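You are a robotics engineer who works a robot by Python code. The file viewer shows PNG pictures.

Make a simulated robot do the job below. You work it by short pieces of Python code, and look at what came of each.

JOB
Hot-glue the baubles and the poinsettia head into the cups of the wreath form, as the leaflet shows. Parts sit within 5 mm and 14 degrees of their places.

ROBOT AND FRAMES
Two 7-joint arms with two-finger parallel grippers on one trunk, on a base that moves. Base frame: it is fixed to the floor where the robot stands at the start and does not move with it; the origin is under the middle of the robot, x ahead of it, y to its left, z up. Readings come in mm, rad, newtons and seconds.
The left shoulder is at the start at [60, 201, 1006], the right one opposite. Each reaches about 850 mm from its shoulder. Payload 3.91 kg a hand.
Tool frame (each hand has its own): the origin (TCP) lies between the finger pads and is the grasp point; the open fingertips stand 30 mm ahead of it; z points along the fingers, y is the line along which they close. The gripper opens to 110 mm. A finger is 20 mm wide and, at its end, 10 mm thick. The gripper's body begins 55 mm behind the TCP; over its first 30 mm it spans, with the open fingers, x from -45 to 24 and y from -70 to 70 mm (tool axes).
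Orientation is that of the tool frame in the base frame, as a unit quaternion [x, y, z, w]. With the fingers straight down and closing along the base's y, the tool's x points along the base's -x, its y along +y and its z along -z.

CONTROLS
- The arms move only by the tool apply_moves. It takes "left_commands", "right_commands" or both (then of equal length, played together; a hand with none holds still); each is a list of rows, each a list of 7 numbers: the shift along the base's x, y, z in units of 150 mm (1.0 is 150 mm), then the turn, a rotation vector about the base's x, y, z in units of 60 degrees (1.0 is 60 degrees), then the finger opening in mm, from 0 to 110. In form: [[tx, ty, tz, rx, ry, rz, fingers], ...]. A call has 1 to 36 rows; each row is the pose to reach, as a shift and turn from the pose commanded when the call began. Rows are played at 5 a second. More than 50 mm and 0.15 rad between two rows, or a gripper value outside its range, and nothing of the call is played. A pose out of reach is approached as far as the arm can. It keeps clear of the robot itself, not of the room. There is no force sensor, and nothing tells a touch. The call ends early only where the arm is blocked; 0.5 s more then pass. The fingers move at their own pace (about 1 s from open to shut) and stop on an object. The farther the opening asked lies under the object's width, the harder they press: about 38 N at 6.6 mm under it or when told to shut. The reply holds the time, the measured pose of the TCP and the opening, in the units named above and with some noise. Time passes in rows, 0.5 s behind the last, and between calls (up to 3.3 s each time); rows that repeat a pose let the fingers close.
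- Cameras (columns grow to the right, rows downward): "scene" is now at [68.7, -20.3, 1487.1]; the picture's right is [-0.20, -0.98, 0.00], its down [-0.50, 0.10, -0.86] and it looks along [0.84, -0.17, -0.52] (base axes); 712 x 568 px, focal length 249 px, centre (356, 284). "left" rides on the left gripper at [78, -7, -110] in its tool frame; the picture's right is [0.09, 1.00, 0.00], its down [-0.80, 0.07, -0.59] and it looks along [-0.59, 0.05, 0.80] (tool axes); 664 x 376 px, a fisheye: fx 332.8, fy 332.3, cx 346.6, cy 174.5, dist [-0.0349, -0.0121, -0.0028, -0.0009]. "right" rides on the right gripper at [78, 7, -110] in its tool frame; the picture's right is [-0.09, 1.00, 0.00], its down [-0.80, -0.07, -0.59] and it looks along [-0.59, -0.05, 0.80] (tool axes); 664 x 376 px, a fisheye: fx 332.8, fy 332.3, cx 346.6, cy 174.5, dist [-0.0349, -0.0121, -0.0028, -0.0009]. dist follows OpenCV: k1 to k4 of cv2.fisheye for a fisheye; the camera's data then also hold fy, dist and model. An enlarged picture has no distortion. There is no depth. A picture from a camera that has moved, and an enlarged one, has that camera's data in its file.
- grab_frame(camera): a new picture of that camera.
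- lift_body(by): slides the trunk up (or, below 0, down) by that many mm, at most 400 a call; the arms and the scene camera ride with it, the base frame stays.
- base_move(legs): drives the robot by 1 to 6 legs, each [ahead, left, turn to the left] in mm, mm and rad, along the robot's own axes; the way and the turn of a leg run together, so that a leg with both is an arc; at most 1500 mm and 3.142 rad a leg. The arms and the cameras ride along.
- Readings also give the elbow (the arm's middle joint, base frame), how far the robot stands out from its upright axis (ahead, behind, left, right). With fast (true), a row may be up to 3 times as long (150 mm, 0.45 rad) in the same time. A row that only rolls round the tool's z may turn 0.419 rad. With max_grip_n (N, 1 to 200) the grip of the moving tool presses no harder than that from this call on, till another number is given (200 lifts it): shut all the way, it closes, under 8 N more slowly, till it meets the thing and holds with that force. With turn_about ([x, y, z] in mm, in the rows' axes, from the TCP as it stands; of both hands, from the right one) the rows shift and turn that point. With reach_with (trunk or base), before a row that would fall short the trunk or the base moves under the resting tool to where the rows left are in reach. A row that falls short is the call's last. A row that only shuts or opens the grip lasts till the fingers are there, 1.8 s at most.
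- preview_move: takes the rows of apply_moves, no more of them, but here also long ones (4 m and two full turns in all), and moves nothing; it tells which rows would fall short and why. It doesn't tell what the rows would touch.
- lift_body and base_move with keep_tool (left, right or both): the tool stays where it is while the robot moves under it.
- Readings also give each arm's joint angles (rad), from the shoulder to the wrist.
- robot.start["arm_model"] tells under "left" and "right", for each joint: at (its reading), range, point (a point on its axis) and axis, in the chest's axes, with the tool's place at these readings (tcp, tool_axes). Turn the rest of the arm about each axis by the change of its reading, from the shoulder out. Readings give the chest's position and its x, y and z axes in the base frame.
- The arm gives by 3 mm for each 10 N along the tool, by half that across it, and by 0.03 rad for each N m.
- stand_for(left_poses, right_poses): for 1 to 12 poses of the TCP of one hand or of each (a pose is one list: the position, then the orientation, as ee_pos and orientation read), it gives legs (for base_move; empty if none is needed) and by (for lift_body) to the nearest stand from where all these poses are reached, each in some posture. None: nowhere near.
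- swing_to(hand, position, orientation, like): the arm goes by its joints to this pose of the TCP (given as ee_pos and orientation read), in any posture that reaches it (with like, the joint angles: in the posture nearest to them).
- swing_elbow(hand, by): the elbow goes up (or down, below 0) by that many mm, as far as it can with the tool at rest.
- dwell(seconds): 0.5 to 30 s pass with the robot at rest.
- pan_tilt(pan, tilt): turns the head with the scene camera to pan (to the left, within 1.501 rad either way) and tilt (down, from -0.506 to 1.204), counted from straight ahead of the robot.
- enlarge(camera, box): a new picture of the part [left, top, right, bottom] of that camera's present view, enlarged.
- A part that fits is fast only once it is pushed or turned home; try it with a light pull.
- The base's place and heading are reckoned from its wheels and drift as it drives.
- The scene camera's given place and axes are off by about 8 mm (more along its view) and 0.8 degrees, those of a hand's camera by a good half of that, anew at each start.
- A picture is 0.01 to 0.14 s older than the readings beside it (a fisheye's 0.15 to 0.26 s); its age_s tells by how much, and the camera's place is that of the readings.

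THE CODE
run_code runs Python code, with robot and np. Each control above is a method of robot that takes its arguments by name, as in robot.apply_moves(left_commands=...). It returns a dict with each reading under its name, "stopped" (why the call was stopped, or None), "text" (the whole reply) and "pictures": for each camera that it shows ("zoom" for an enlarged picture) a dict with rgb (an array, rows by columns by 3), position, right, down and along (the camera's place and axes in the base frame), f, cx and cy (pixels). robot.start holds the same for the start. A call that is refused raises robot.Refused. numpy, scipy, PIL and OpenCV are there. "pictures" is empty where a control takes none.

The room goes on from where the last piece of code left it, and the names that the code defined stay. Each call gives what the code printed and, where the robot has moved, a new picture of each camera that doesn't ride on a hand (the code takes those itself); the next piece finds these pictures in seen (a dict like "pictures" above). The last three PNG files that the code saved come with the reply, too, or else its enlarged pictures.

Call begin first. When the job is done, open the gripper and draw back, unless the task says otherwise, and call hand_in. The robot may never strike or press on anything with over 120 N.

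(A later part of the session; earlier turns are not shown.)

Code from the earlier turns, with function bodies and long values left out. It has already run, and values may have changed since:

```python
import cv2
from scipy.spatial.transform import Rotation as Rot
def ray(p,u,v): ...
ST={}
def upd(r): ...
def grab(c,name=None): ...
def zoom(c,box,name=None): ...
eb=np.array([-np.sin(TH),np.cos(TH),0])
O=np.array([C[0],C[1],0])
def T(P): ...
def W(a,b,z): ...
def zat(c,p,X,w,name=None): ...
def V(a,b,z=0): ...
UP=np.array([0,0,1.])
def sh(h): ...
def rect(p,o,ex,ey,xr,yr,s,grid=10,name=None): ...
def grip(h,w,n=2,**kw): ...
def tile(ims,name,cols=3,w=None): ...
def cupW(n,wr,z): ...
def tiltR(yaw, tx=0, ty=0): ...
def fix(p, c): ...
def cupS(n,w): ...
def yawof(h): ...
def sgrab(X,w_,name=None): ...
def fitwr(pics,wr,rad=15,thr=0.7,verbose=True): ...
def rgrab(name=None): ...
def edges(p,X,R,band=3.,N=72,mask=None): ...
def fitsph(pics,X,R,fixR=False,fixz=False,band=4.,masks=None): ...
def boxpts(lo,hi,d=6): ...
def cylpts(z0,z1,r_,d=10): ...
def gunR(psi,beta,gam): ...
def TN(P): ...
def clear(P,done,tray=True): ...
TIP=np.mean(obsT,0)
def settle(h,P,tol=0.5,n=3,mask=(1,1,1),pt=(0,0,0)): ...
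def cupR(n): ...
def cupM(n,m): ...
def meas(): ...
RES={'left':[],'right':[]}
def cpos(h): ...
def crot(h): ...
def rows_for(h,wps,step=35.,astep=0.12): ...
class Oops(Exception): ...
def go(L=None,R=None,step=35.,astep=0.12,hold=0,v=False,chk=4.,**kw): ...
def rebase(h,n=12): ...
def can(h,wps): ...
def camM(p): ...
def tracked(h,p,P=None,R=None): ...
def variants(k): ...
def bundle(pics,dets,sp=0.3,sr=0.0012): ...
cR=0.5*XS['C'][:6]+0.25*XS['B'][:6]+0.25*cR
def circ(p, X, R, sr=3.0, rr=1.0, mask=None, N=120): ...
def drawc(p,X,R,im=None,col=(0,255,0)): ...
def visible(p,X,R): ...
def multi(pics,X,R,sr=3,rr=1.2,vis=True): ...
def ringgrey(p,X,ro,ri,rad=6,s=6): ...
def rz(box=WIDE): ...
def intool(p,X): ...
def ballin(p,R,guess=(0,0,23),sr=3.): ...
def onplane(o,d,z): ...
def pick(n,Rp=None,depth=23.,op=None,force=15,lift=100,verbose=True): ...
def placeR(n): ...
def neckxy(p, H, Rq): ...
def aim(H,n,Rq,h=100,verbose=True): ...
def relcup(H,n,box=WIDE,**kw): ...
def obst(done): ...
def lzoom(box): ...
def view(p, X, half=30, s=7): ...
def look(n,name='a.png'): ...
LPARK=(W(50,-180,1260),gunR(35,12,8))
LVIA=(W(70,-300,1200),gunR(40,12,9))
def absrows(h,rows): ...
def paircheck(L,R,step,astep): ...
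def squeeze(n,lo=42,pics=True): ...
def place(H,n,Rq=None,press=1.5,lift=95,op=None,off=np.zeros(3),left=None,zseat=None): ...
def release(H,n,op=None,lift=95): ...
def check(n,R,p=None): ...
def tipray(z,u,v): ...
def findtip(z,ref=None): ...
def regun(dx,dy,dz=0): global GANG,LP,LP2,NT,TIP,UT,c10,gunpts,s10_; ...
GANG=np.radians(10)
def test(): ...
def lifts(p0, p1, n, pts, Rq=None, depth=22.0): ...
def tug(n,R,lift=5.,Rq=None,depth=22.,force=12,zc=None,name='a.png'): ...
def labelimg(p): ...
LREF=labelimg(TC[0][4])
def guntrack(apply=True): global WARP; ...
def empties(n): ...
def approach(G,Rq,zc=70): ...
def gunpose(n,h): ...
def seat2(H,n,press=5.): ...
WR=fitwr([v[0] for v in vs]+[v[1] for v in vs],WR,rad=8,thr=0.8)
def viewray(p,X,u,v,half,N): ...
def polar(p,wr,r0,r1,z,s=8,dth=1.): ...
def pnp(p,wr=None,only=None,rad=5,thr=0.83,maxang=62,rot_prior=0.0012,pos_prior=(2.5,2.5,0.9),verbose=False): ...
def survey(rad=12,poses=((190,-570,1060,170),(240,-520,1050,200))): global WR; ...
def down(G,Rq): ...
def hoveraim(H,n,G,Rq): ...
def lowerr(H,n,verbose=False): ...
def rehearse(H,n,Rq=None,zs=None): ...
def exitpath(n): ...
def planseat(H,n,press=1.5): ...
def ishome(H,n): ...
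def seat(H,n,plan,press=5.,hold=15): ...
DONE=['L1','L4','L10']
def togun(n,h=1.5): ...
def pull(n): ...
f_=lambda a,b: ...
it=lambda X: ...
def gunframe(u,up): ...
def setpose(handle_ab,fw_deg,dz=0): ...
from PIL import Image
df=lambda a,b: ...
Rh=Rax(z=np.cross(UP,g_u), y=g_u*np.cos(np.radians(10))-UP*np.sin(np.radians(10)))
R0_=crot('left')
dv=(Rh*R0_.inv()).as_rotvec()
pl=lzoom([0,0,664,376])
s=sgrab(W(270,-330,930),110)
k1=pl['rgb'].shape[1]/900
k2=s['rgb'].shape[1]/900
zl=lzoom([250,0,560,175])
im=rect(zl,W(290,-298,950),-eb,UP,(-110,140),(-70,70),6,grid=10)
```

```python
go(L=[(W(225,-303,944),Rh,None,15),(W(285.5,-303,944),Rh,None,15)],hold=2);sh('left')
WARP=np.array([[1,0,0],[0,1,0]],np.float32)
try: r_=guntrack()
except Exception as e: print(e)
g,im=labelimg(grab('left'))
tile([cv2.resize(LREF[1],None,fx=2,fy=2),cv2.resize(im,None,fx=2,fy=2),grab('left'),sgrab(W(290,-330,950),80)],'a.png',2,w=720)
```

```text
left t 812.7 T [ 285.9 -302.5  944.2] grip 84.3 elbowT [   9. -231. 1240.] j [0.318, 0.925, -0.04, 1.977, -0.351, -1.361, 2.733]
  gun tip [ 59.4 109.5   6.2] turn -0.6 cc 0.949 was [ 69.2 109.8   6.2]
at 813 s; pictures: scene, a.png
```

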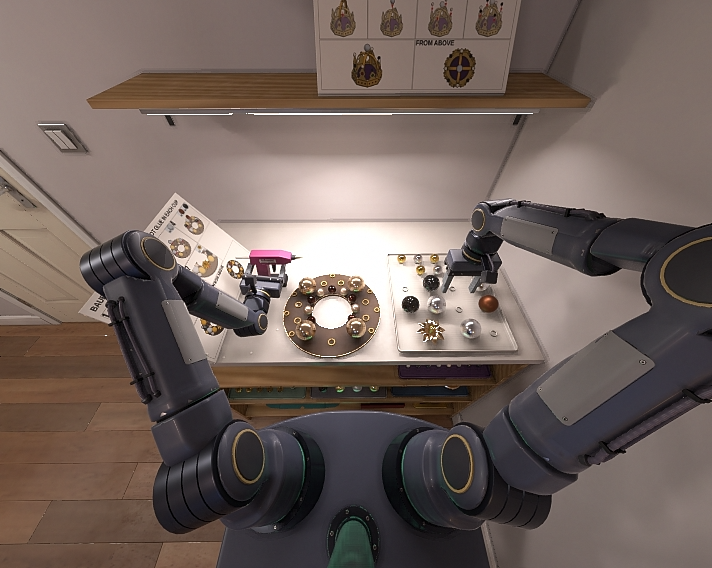

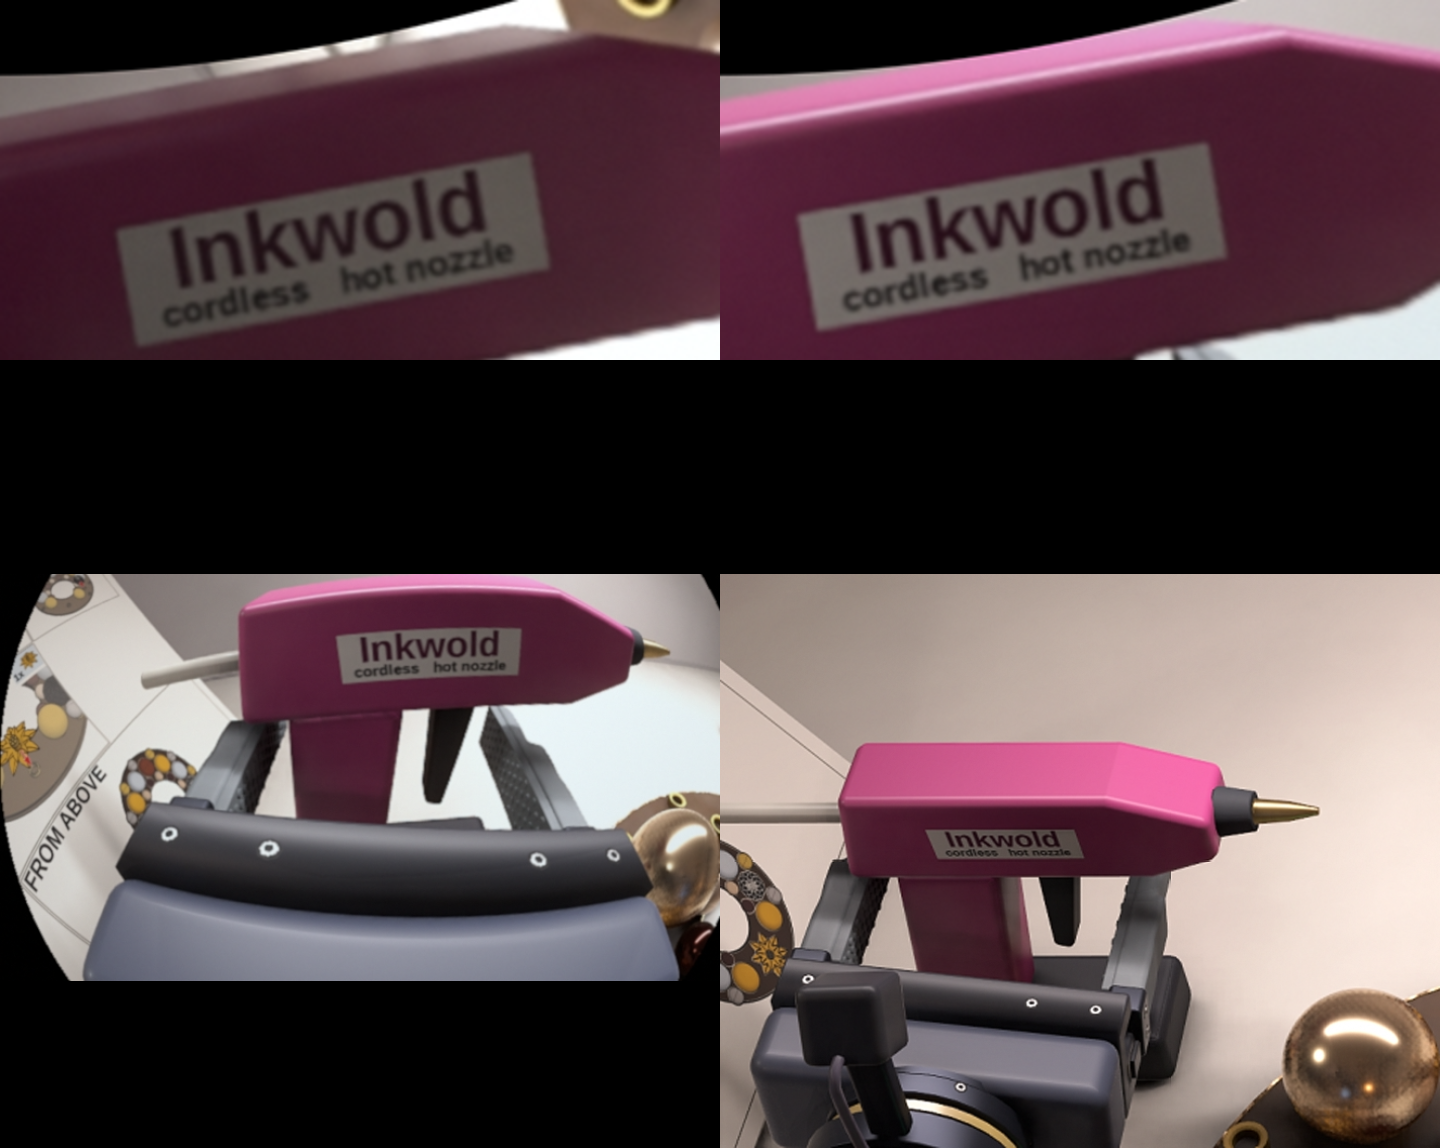

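```python
go(L=[(cpos('left')+Rh.apply([1.2,-4.9,0]),Rh,None,5)],hold=2)
r_=guntrack()
for w_ in (66,62,58.5):
    print(w_,grip('left',w_,2));r_=guntrack()
tile([grab('left'),sgrab(W(290,-330,950),80)],'a.png',2,w=720)
```

```text
gun tip [ 58.1 115.4   6.2] turn -0.6 cc 0.95 was [ 69.2 109.8   6.2]
66 66.6
  gun tip [ 57.9 115.5   6.2] turn -0.6 cc 0.948 was [ 69.2 109.8   6.2]
62 62.6
  gun tip [ 57.7 115.6   6.2] turn -0.5 cc 0.95 was [ 69.2 109.8   6.2]
58.5 58.8
  gun tip [ 57.7 115.6   6.2] turn -0.5 cc 0.949 was [ 69.2 109.8   6.2]
at 816 s; pictures: scene, a.png
```

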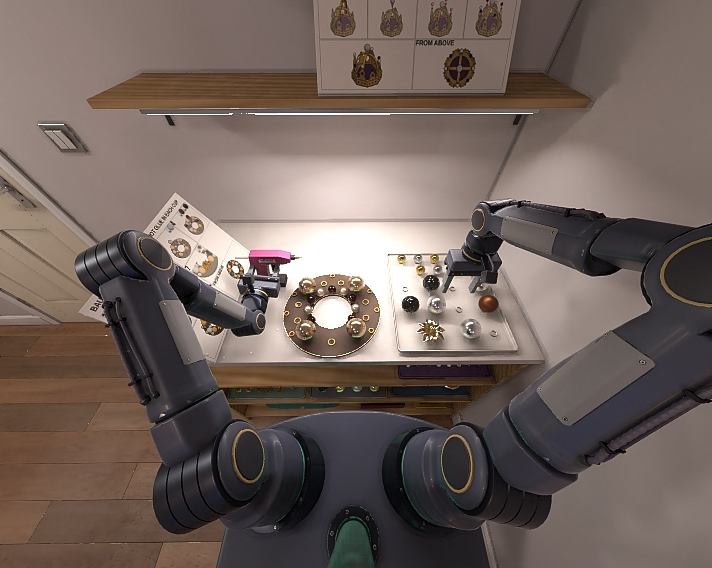

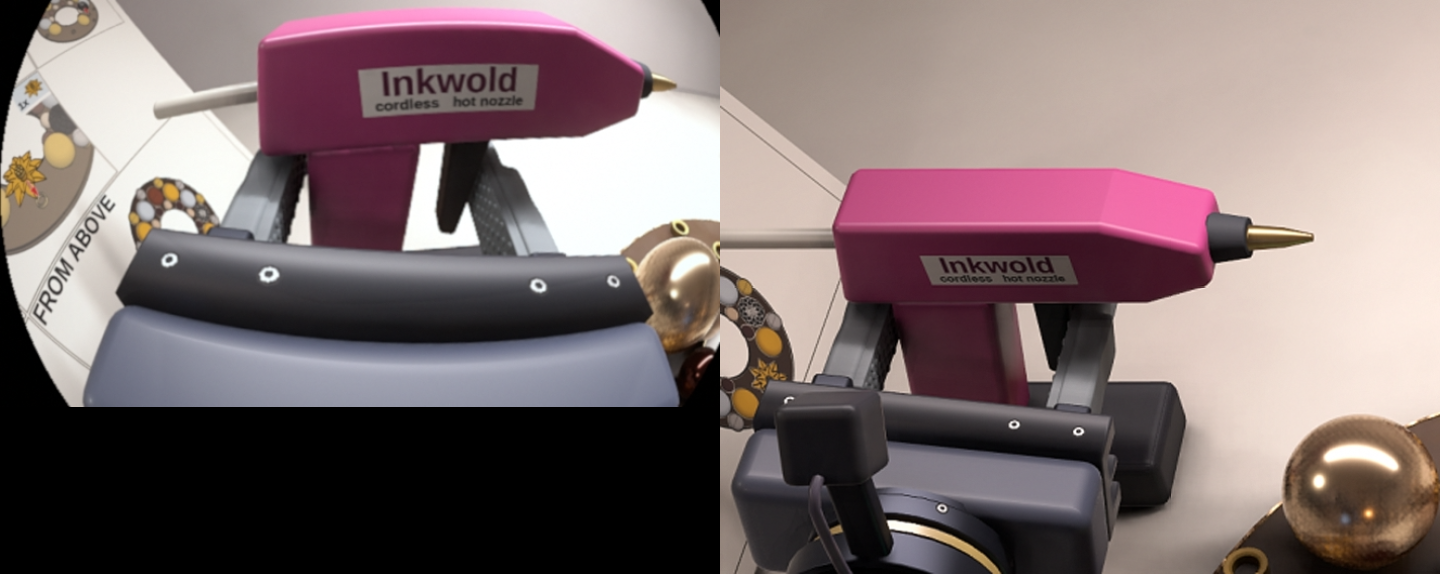

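```python
print(grip('left',55,3,max_grip_n=10));r_=guntrack()
GUN1=(cpos('left').copy(),Rh)
go(L=[(cpos('left')+UP*8,Rh,None,4),(cpos('left')+UP*40,Rh,None,15)],hold=2);sh('left');r_=guntrack()
tile([grab('left'),sgrab(W(290,-350,970),80)],'a.png',2,w=720)
```

```text
58.0
  gun tip [ 57.9 113.8   6.2] turn -0.4 cc 0.946 was [ 69.2 109.8   6.2]
left t 818.5 T [ 285.4 -299.   986.4] grip 58.0 elbowT [ -16. -233. 1276.] j [0.309, 0.794, -0.023, 2.023, -0.34, -1.278, 2.738]
  gun tip [ 57.9 113.9   6.2] turn -0.4 cc 0.951 was [ 69.2 109.8   6.2]
at 819 s; pictures: scene, a.png
```

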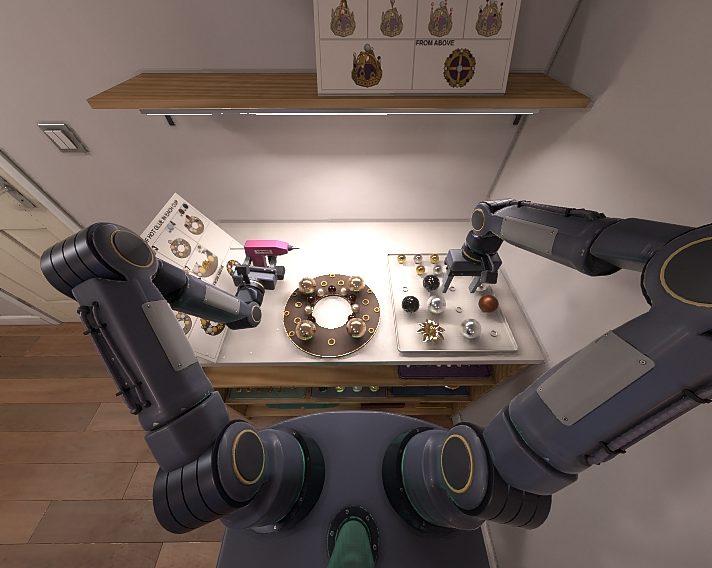

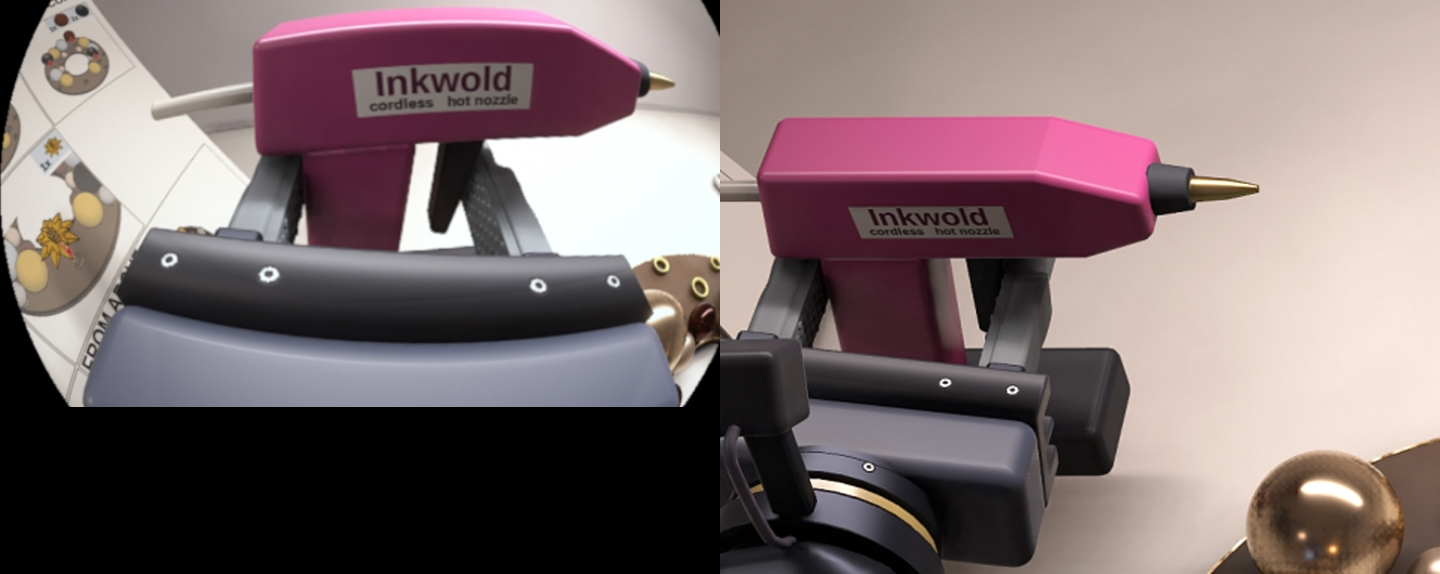

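```python
def syncgun():
    new,ang,cc,im=guntrack()
    assert cc>0.85
    regun(*(new-TIP)); return new,ang
syncgun();print(np.degrees(GANG))
wp=[(W(230,-310,1100),Rh),(W(180,-320,1180),Rh),LVIA]
print(can('left',wp))
go(L=wp[:2],step=25);go(L=[LVIA],step=20,astep=0.07,hold=1,chk=8);sh('left');r_=guntrack()
go(L=[LPARK],step=25,hold=1);sh('left')
```

```text
gun tip [ 57.9 113.9   6.2] turn -0.4 cc 0.951 was [ 69.2 109.8   6.2]
9.58248772834956
True
left t 828.0 T [  69.3 -301.  1200.1] grip 57.5 elbowT [-322. -304. 1399.] j [0.436, -0.255, -0.232, 2.147, -1.962, -1.157, 2.33]
  gun tip [ 58.2 113.9   6.2] turn -0.3 cc 0.91 was [ 57.9 113.9   6.2]
left t 829.8 T [  51.8 -179.1 1261.7] grip 57.5 elbowT [-295. -300. 1398.] j [0.538, -0.178, -0.408, 1.766, -2.046, -1.461, 2.534]
at 830 s; pictures: scene
```

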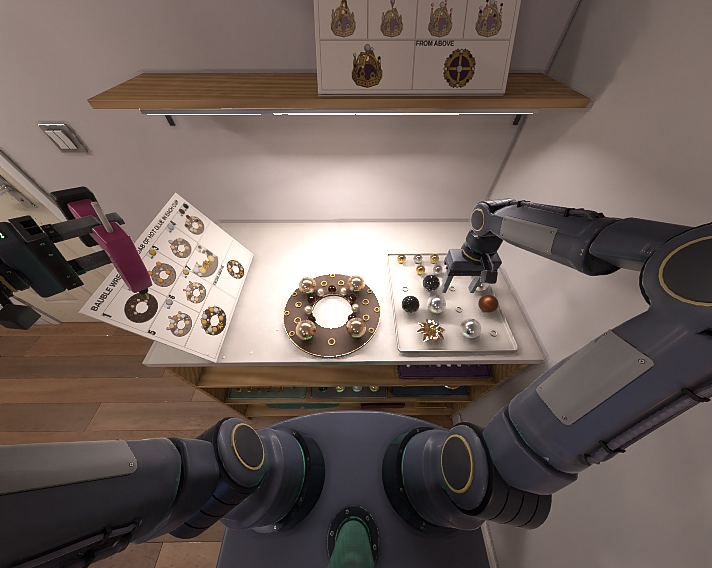

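```python
z=zoom('scene',[70,180,290,370]);Image.fromarray(z['rgb']).save('a.png')
upd(robot.dwell(seconds=30));print(ST['left_grip_width'])
upd(robot.dwell(seconds=30));print(ST['left_grip_width'])
upd(robot.dwell(seconds=15));print(ST['left_grip_width'],ST['time_s'])
```

```text
57.5
57.5
57.5 904.8
at 905 s; pictures: scene, a.png
```

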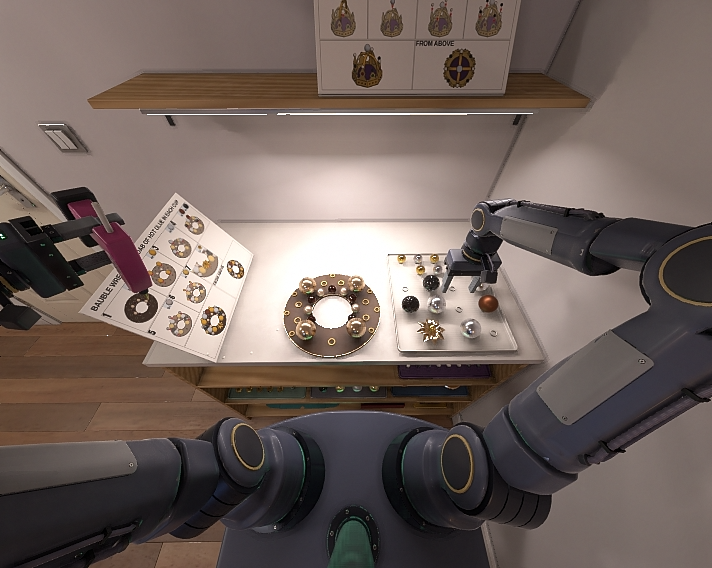

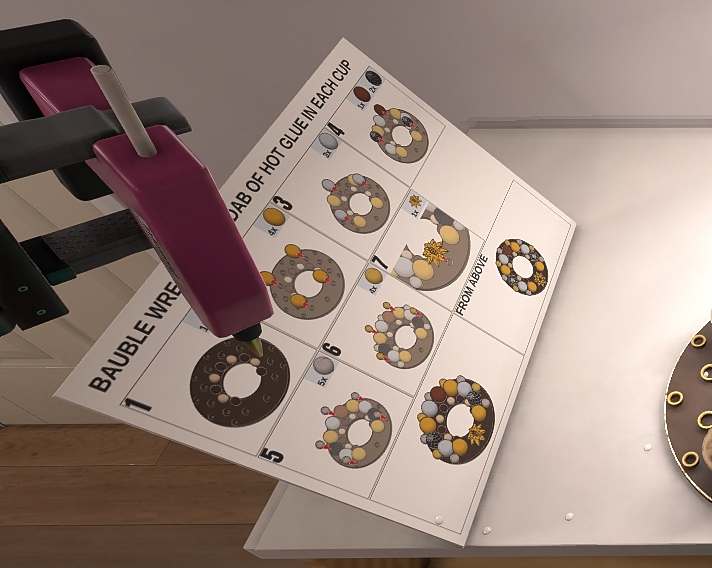

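```python
print(T(cupW('L7',WR,900)),T(O+placeR('L7').apply([1,0,0])).round(2))
tg=tug('L7',27.6)
```

```text
[ 250.77318803 -589.29127251  900.        ] [-0.69 -0.72  0.  ]
L7 tug lag -1.1 t 914.6
at 915 s; pictures: scene, a.png
```

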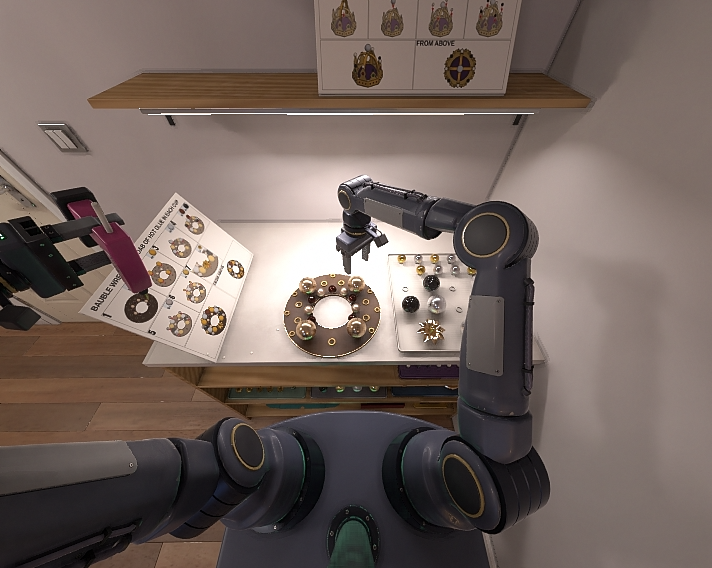

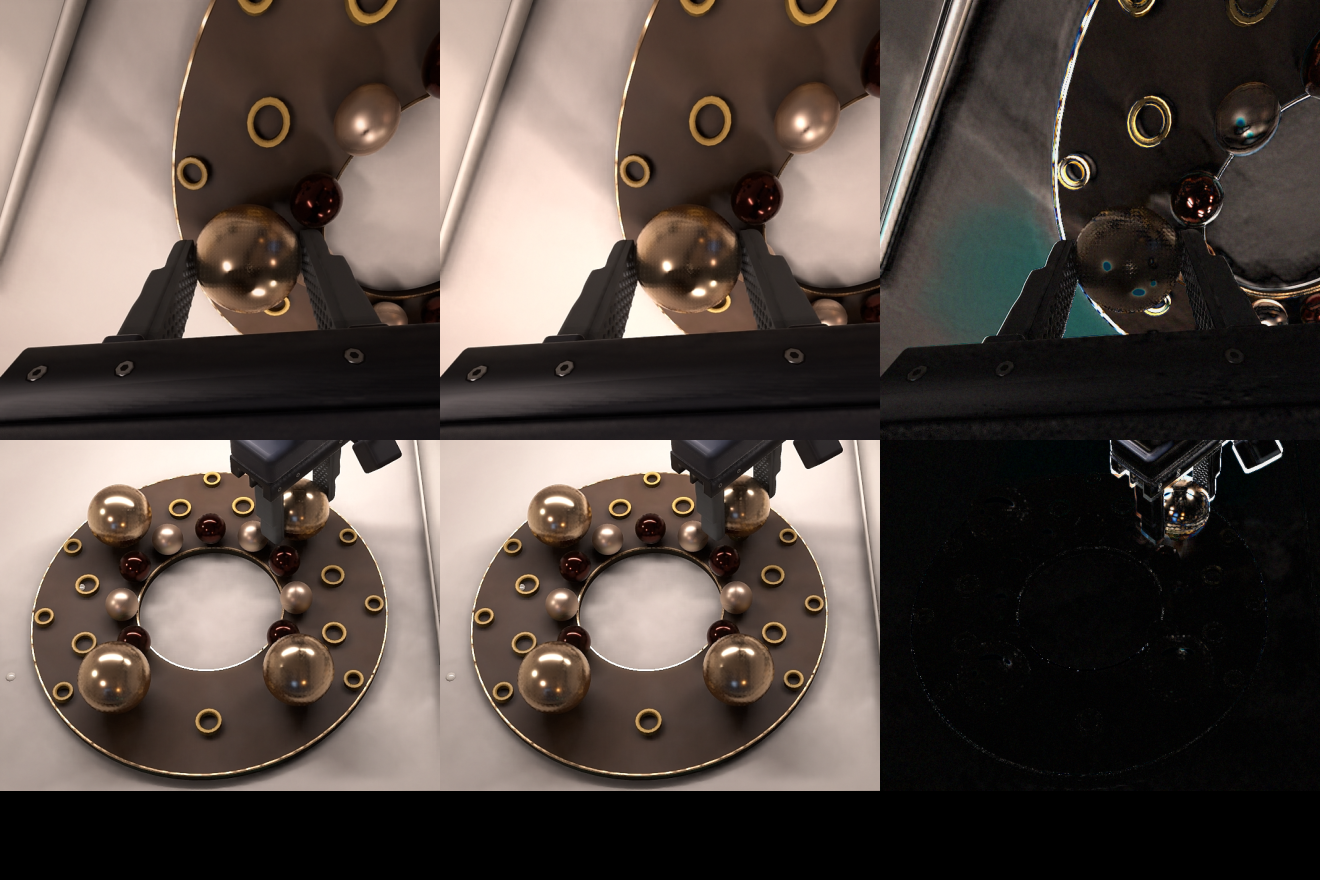

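```python
go(R=[(cpos('right')+UP*20,None)])
tg10=tug('L10',27.6,name='a.png')
go(R=[(cpos('right')+UP*20,None)])
P_=cupW('L1',WR,1040.)
go(R=[(W(100,-513,1040),tiltR(180))])
tg1=tug('L1',27.6,name='b.png')
```

```text
L10 tug lag -0.5 t 926.2
L1 tug lag -0.3 t 939.0
at 939 s; pictures: scene, a.png, b.png
```

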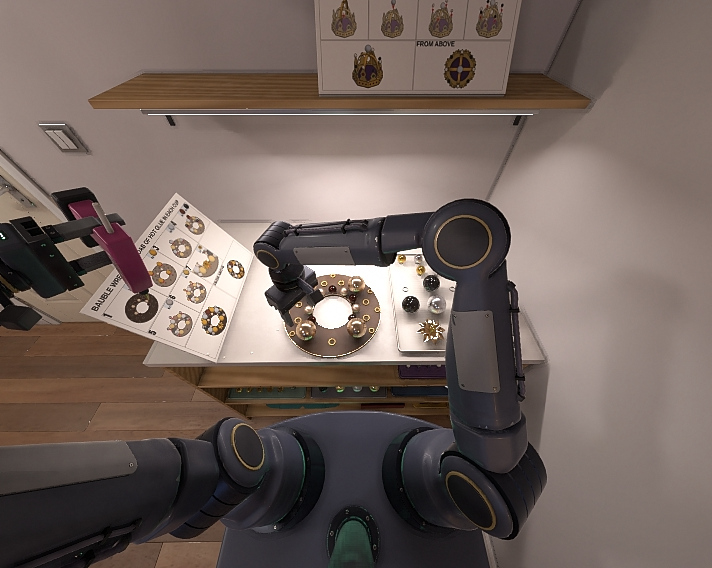

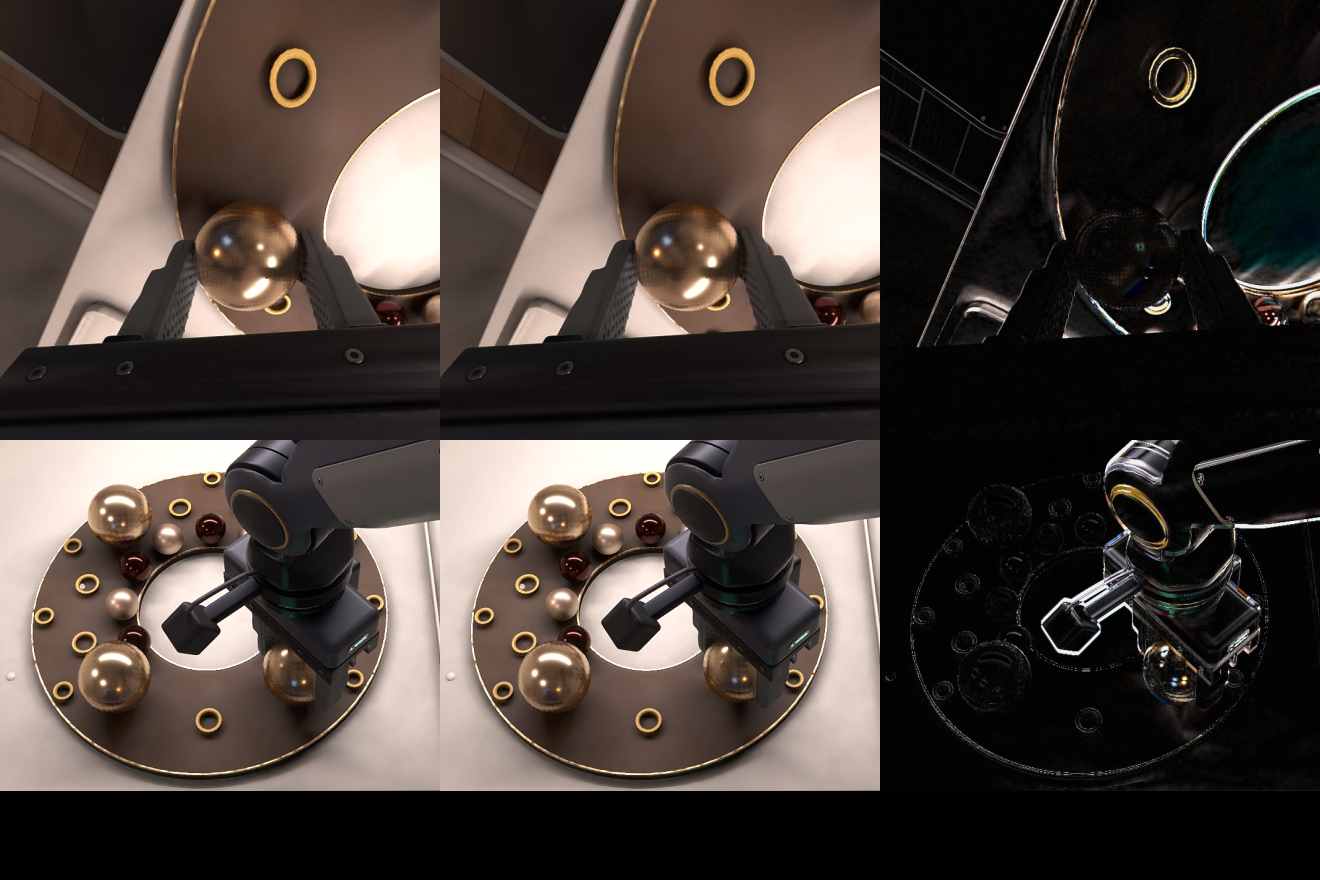

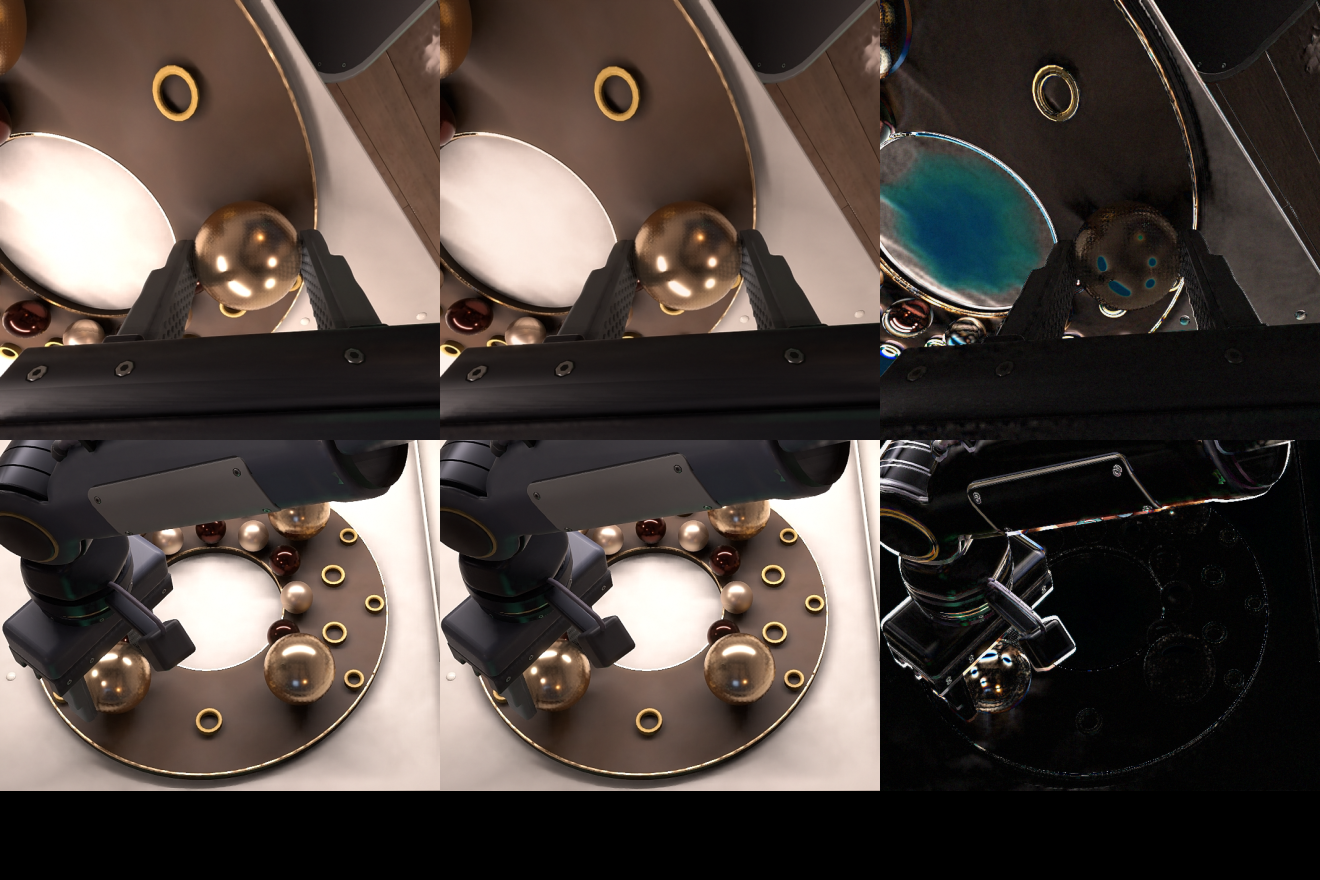

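```python
go(R=[(cpos('right')+UP*20,None),(W(130,-540,1040),tiltR(180))])
n='L7';Rq=placeR(n);G=cupW(n,WR,902.)-Rq.apply([0,0,22.])
go(R=[(G+UP*95,Rq,66),(G+UP*30,Rq,None,25),(G,Rq,None,10)],hold=2)
p=rz();b,sc=ballin(p,27.6,(0,0,22),sr=3);print(b,sc,T(p['P']+p['R'].apply(b)))
print(grip('right',0,1,max_grip_n=15))
box=[325,265,385,313];ss=[zoom('scene',box)]
for h in (3,6,9,14):
    go(R=[(G+UP*h,Rq,None,1.5)],hold=1,chk=9);ss.append(zoom('scene',box));print(h,RES['right'][-1][:3].round(1))
p=rz();b2,sc=ballin(p,27.6,b,sr=3);print(b2,sc)
tile(ss+[df(ss[0],ss[-1])],'a.png',3,w=600)
H=dict(n='g',b=b2,R=27.6,Rp=Rq,G=G)
```

```text
[ 0.16040409  1.41131667 20.40169679] 0.714528233262591 [ 249.48433975 -588.9770597   902.46151518]
54.3
3 [ 0.3  0.4 -1.3]
6 [-0.5 -1.2 -1.1]
9 [-0.5 -1.4 -2.4]
14 [ 0.2 -1.2 -1.1]
[ 0.06695184  0.04572947 20.86956885] 0.6575890414410875
at 950 s; pictures: scene, a.png
```

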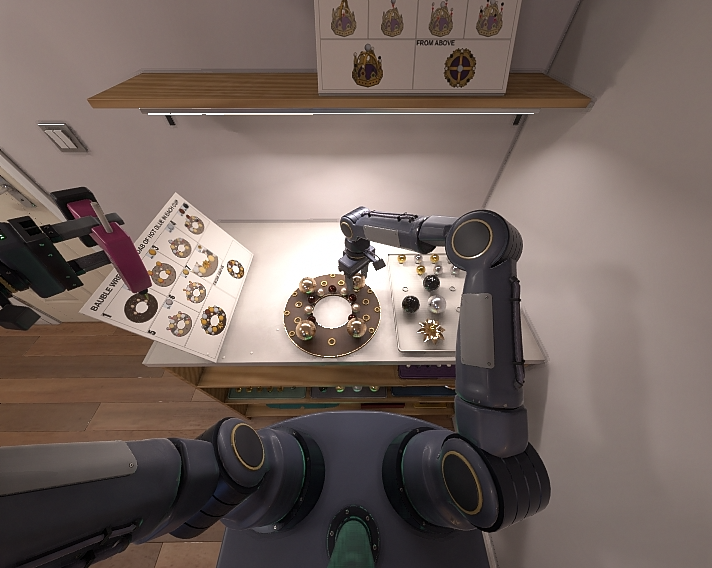

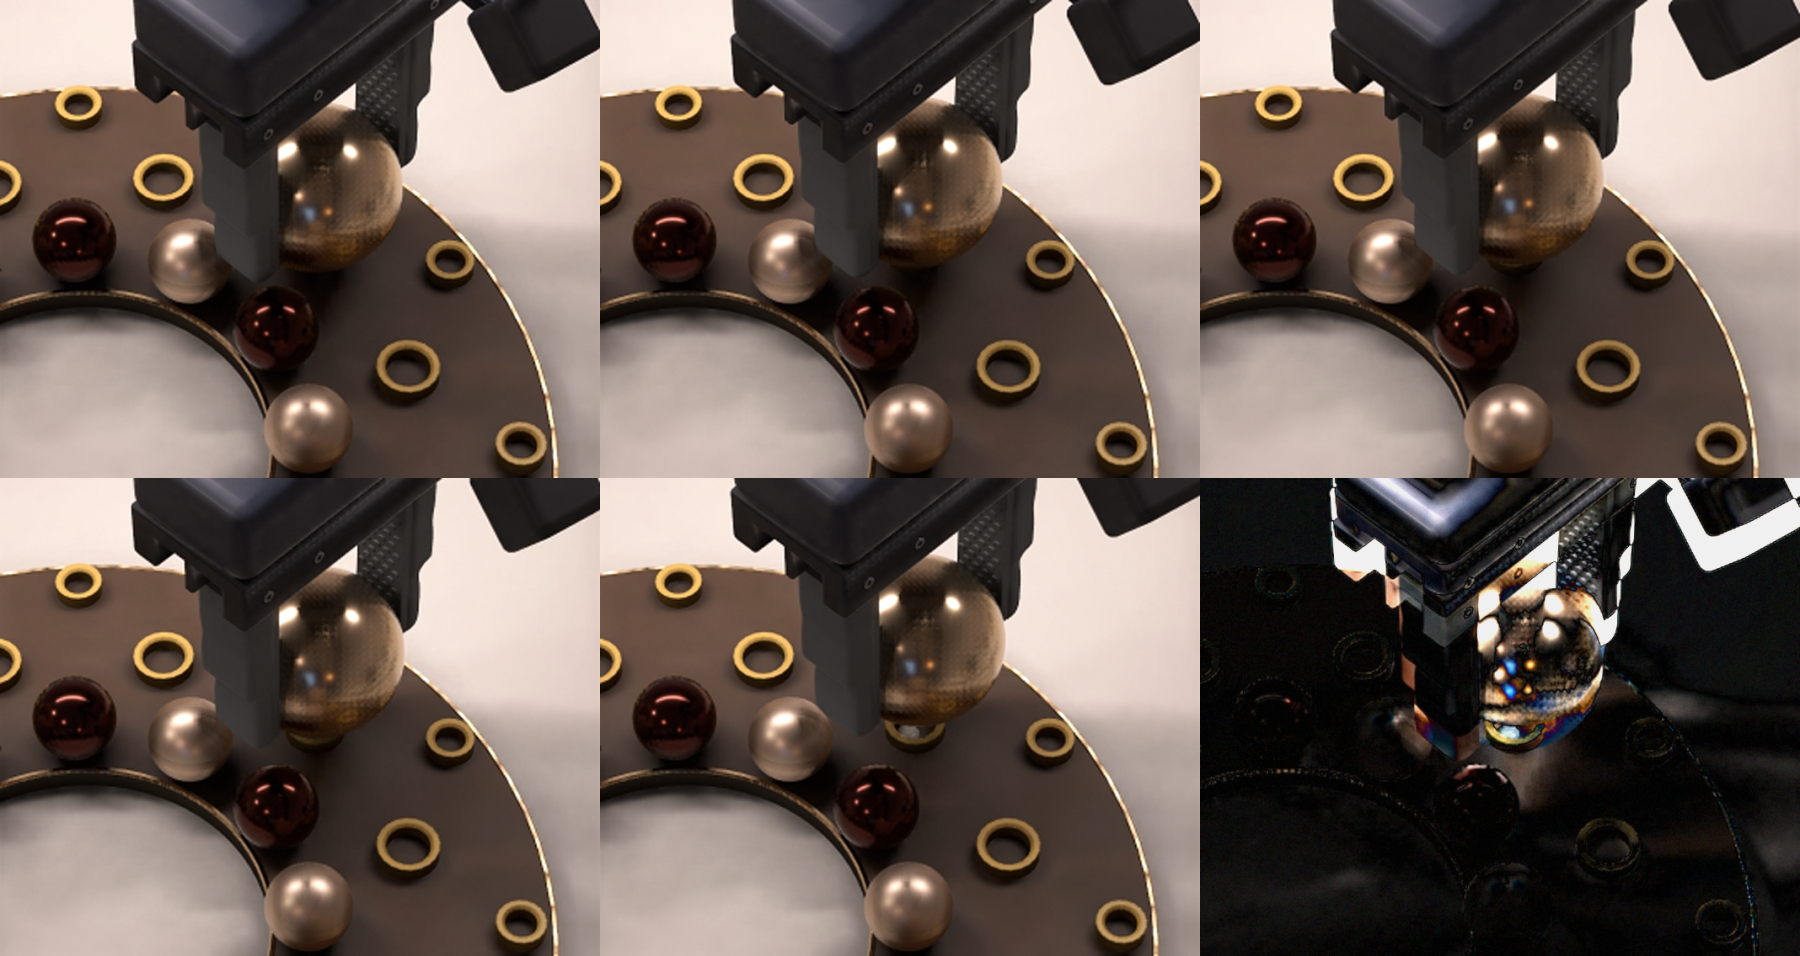

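```python
DONE.remove('L7')
X7=cupW('L7',WR,870.)
Rq=placeR('L7');xt=Rq.apply([1,0,0])
go(R=[(G+UP*60,Rq,None,20),(G+UP*62-xt*55,Rq,None,25)],hold=2)
a=fix(zat('right',grab('right'),X7,40),cR);s=sgrab(X7,22)
go(R=[(G+UP*70-xt*85,Rq,None,25)],hold=2)
a2=fix(zat('right',grab('right'),X7,40),cR)
s3=sgrab(cupW('L3',WR,870.),22)
tile([a,a2,s,s3],'a.png',2,w=700)
```

```text
at 953 s; pictures: scene, a.png
```

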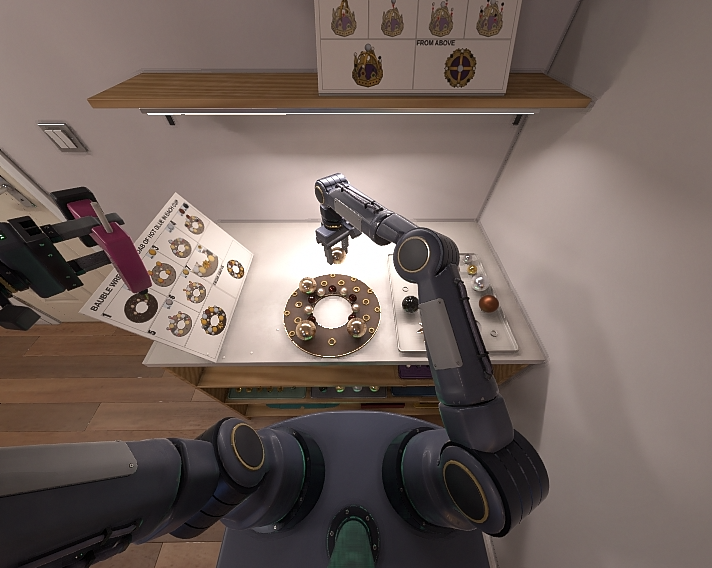

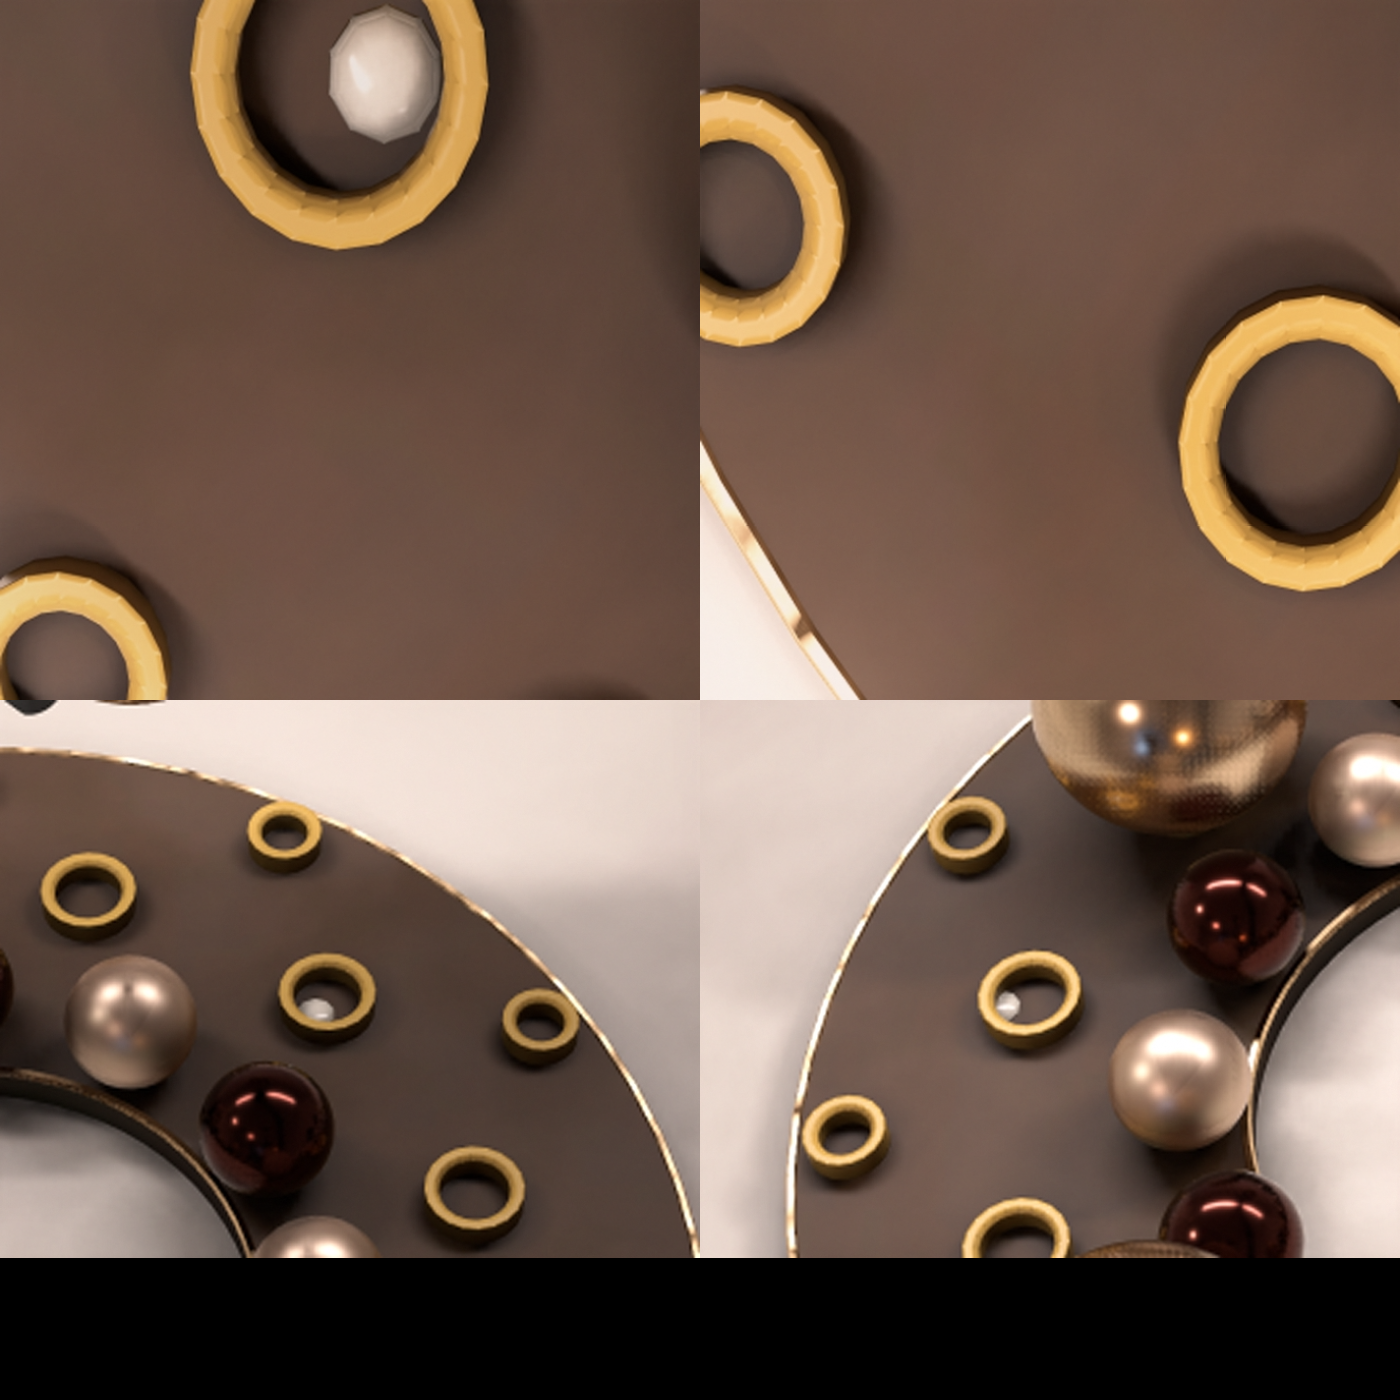

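```python
import time
go(R=[(G+UP*125-xt*40,Rq,None,30)],hold=2)
p=rz();H['b'],sc=ballin(p,27.6,H['b'],sr=3);print(H['b'],sc)
p=rehearse(H,'L7')
syncgun()
e=togun('L7',4);print(e);sh('left')
ims,ps=look('L7');r_=guntrack()
```

```text
[ 0.11916609 -0.05005103 20.89405892] 0.7635446612555871
  hover corr [2.9 0.4] cup off model [ 1.1 -0.2] score 0.92
     {'L8': (6, 0.97, [0.3, 0.4]), 'S7': (15, 0.89, [0.3, 0.3])}
     {'L8': (6, 0.95, [0.3, 0.3]), 'L9': (21, 0.97, [0.4, 0.3]), 'S7': (15, 0.93, [0.4, 0.2]), 'S8': (12, 0.95, [0.4, 0.3])}
  rehearsal side 220 low [  2.3   0.  879.6] 2
  gun tip [ 58.  114.    6.2] turn -0.3 cc 0.904 was [ 57.9 113.9   6.2]
[ 0.05677511 -0.09053514  0.00023945]
left t 968.2 T [ 275.4 -593.  1002.2] grip 57.5 elbowT [   6. -327. 1300.] j [-0.103, 0.831, 0.049, 1.881, -0.74, -0.757, 1.241]
  gun tip [ 56.8 114.5   6.2] turn -0.7 cc 0.973 was [ 58.  114.    6.2]
at 968 s; pictures: scene, a.png
```

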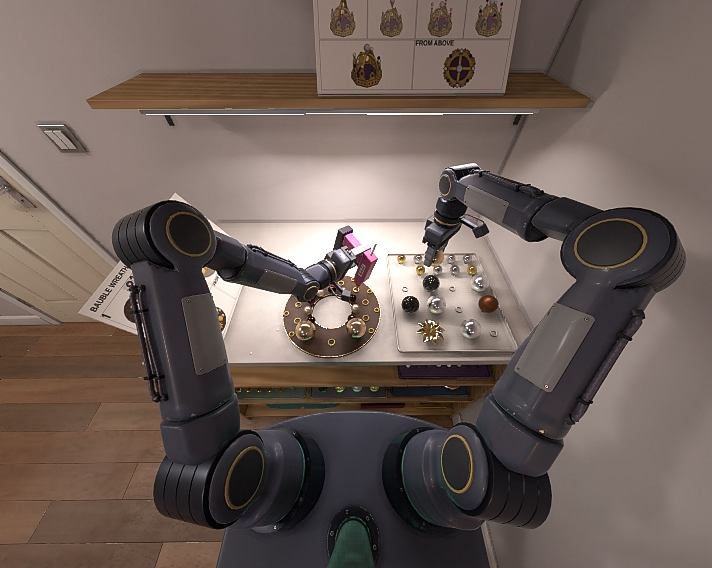

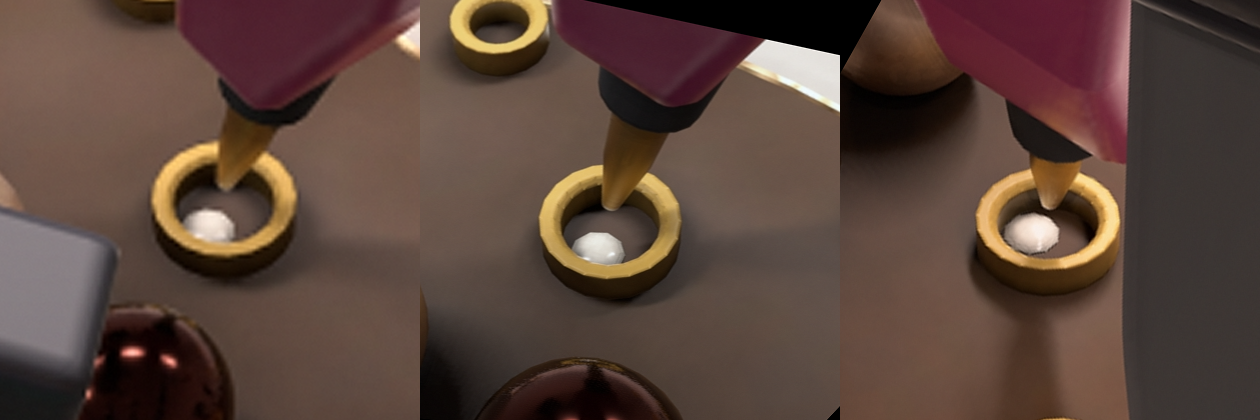

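```python
go(L=[(cpos('left')-UP*6.5+V(0.7,-0.7,0),crot('left'),None,3)],hold=2);print(RES['left'][-1].round(3))
ims,ps=look('L7')
plan=planseat(H,'L7');print(len(rows_for('left',plan[0],48,0.14)[0]),len(rows_for('right',plan[1],48,0.14)[0]))
```

```text
[ 2.318  1.27  -1.134 -0.001 -0.     0.001]
16 17
at 969 s; pictures: scene, a.png
```

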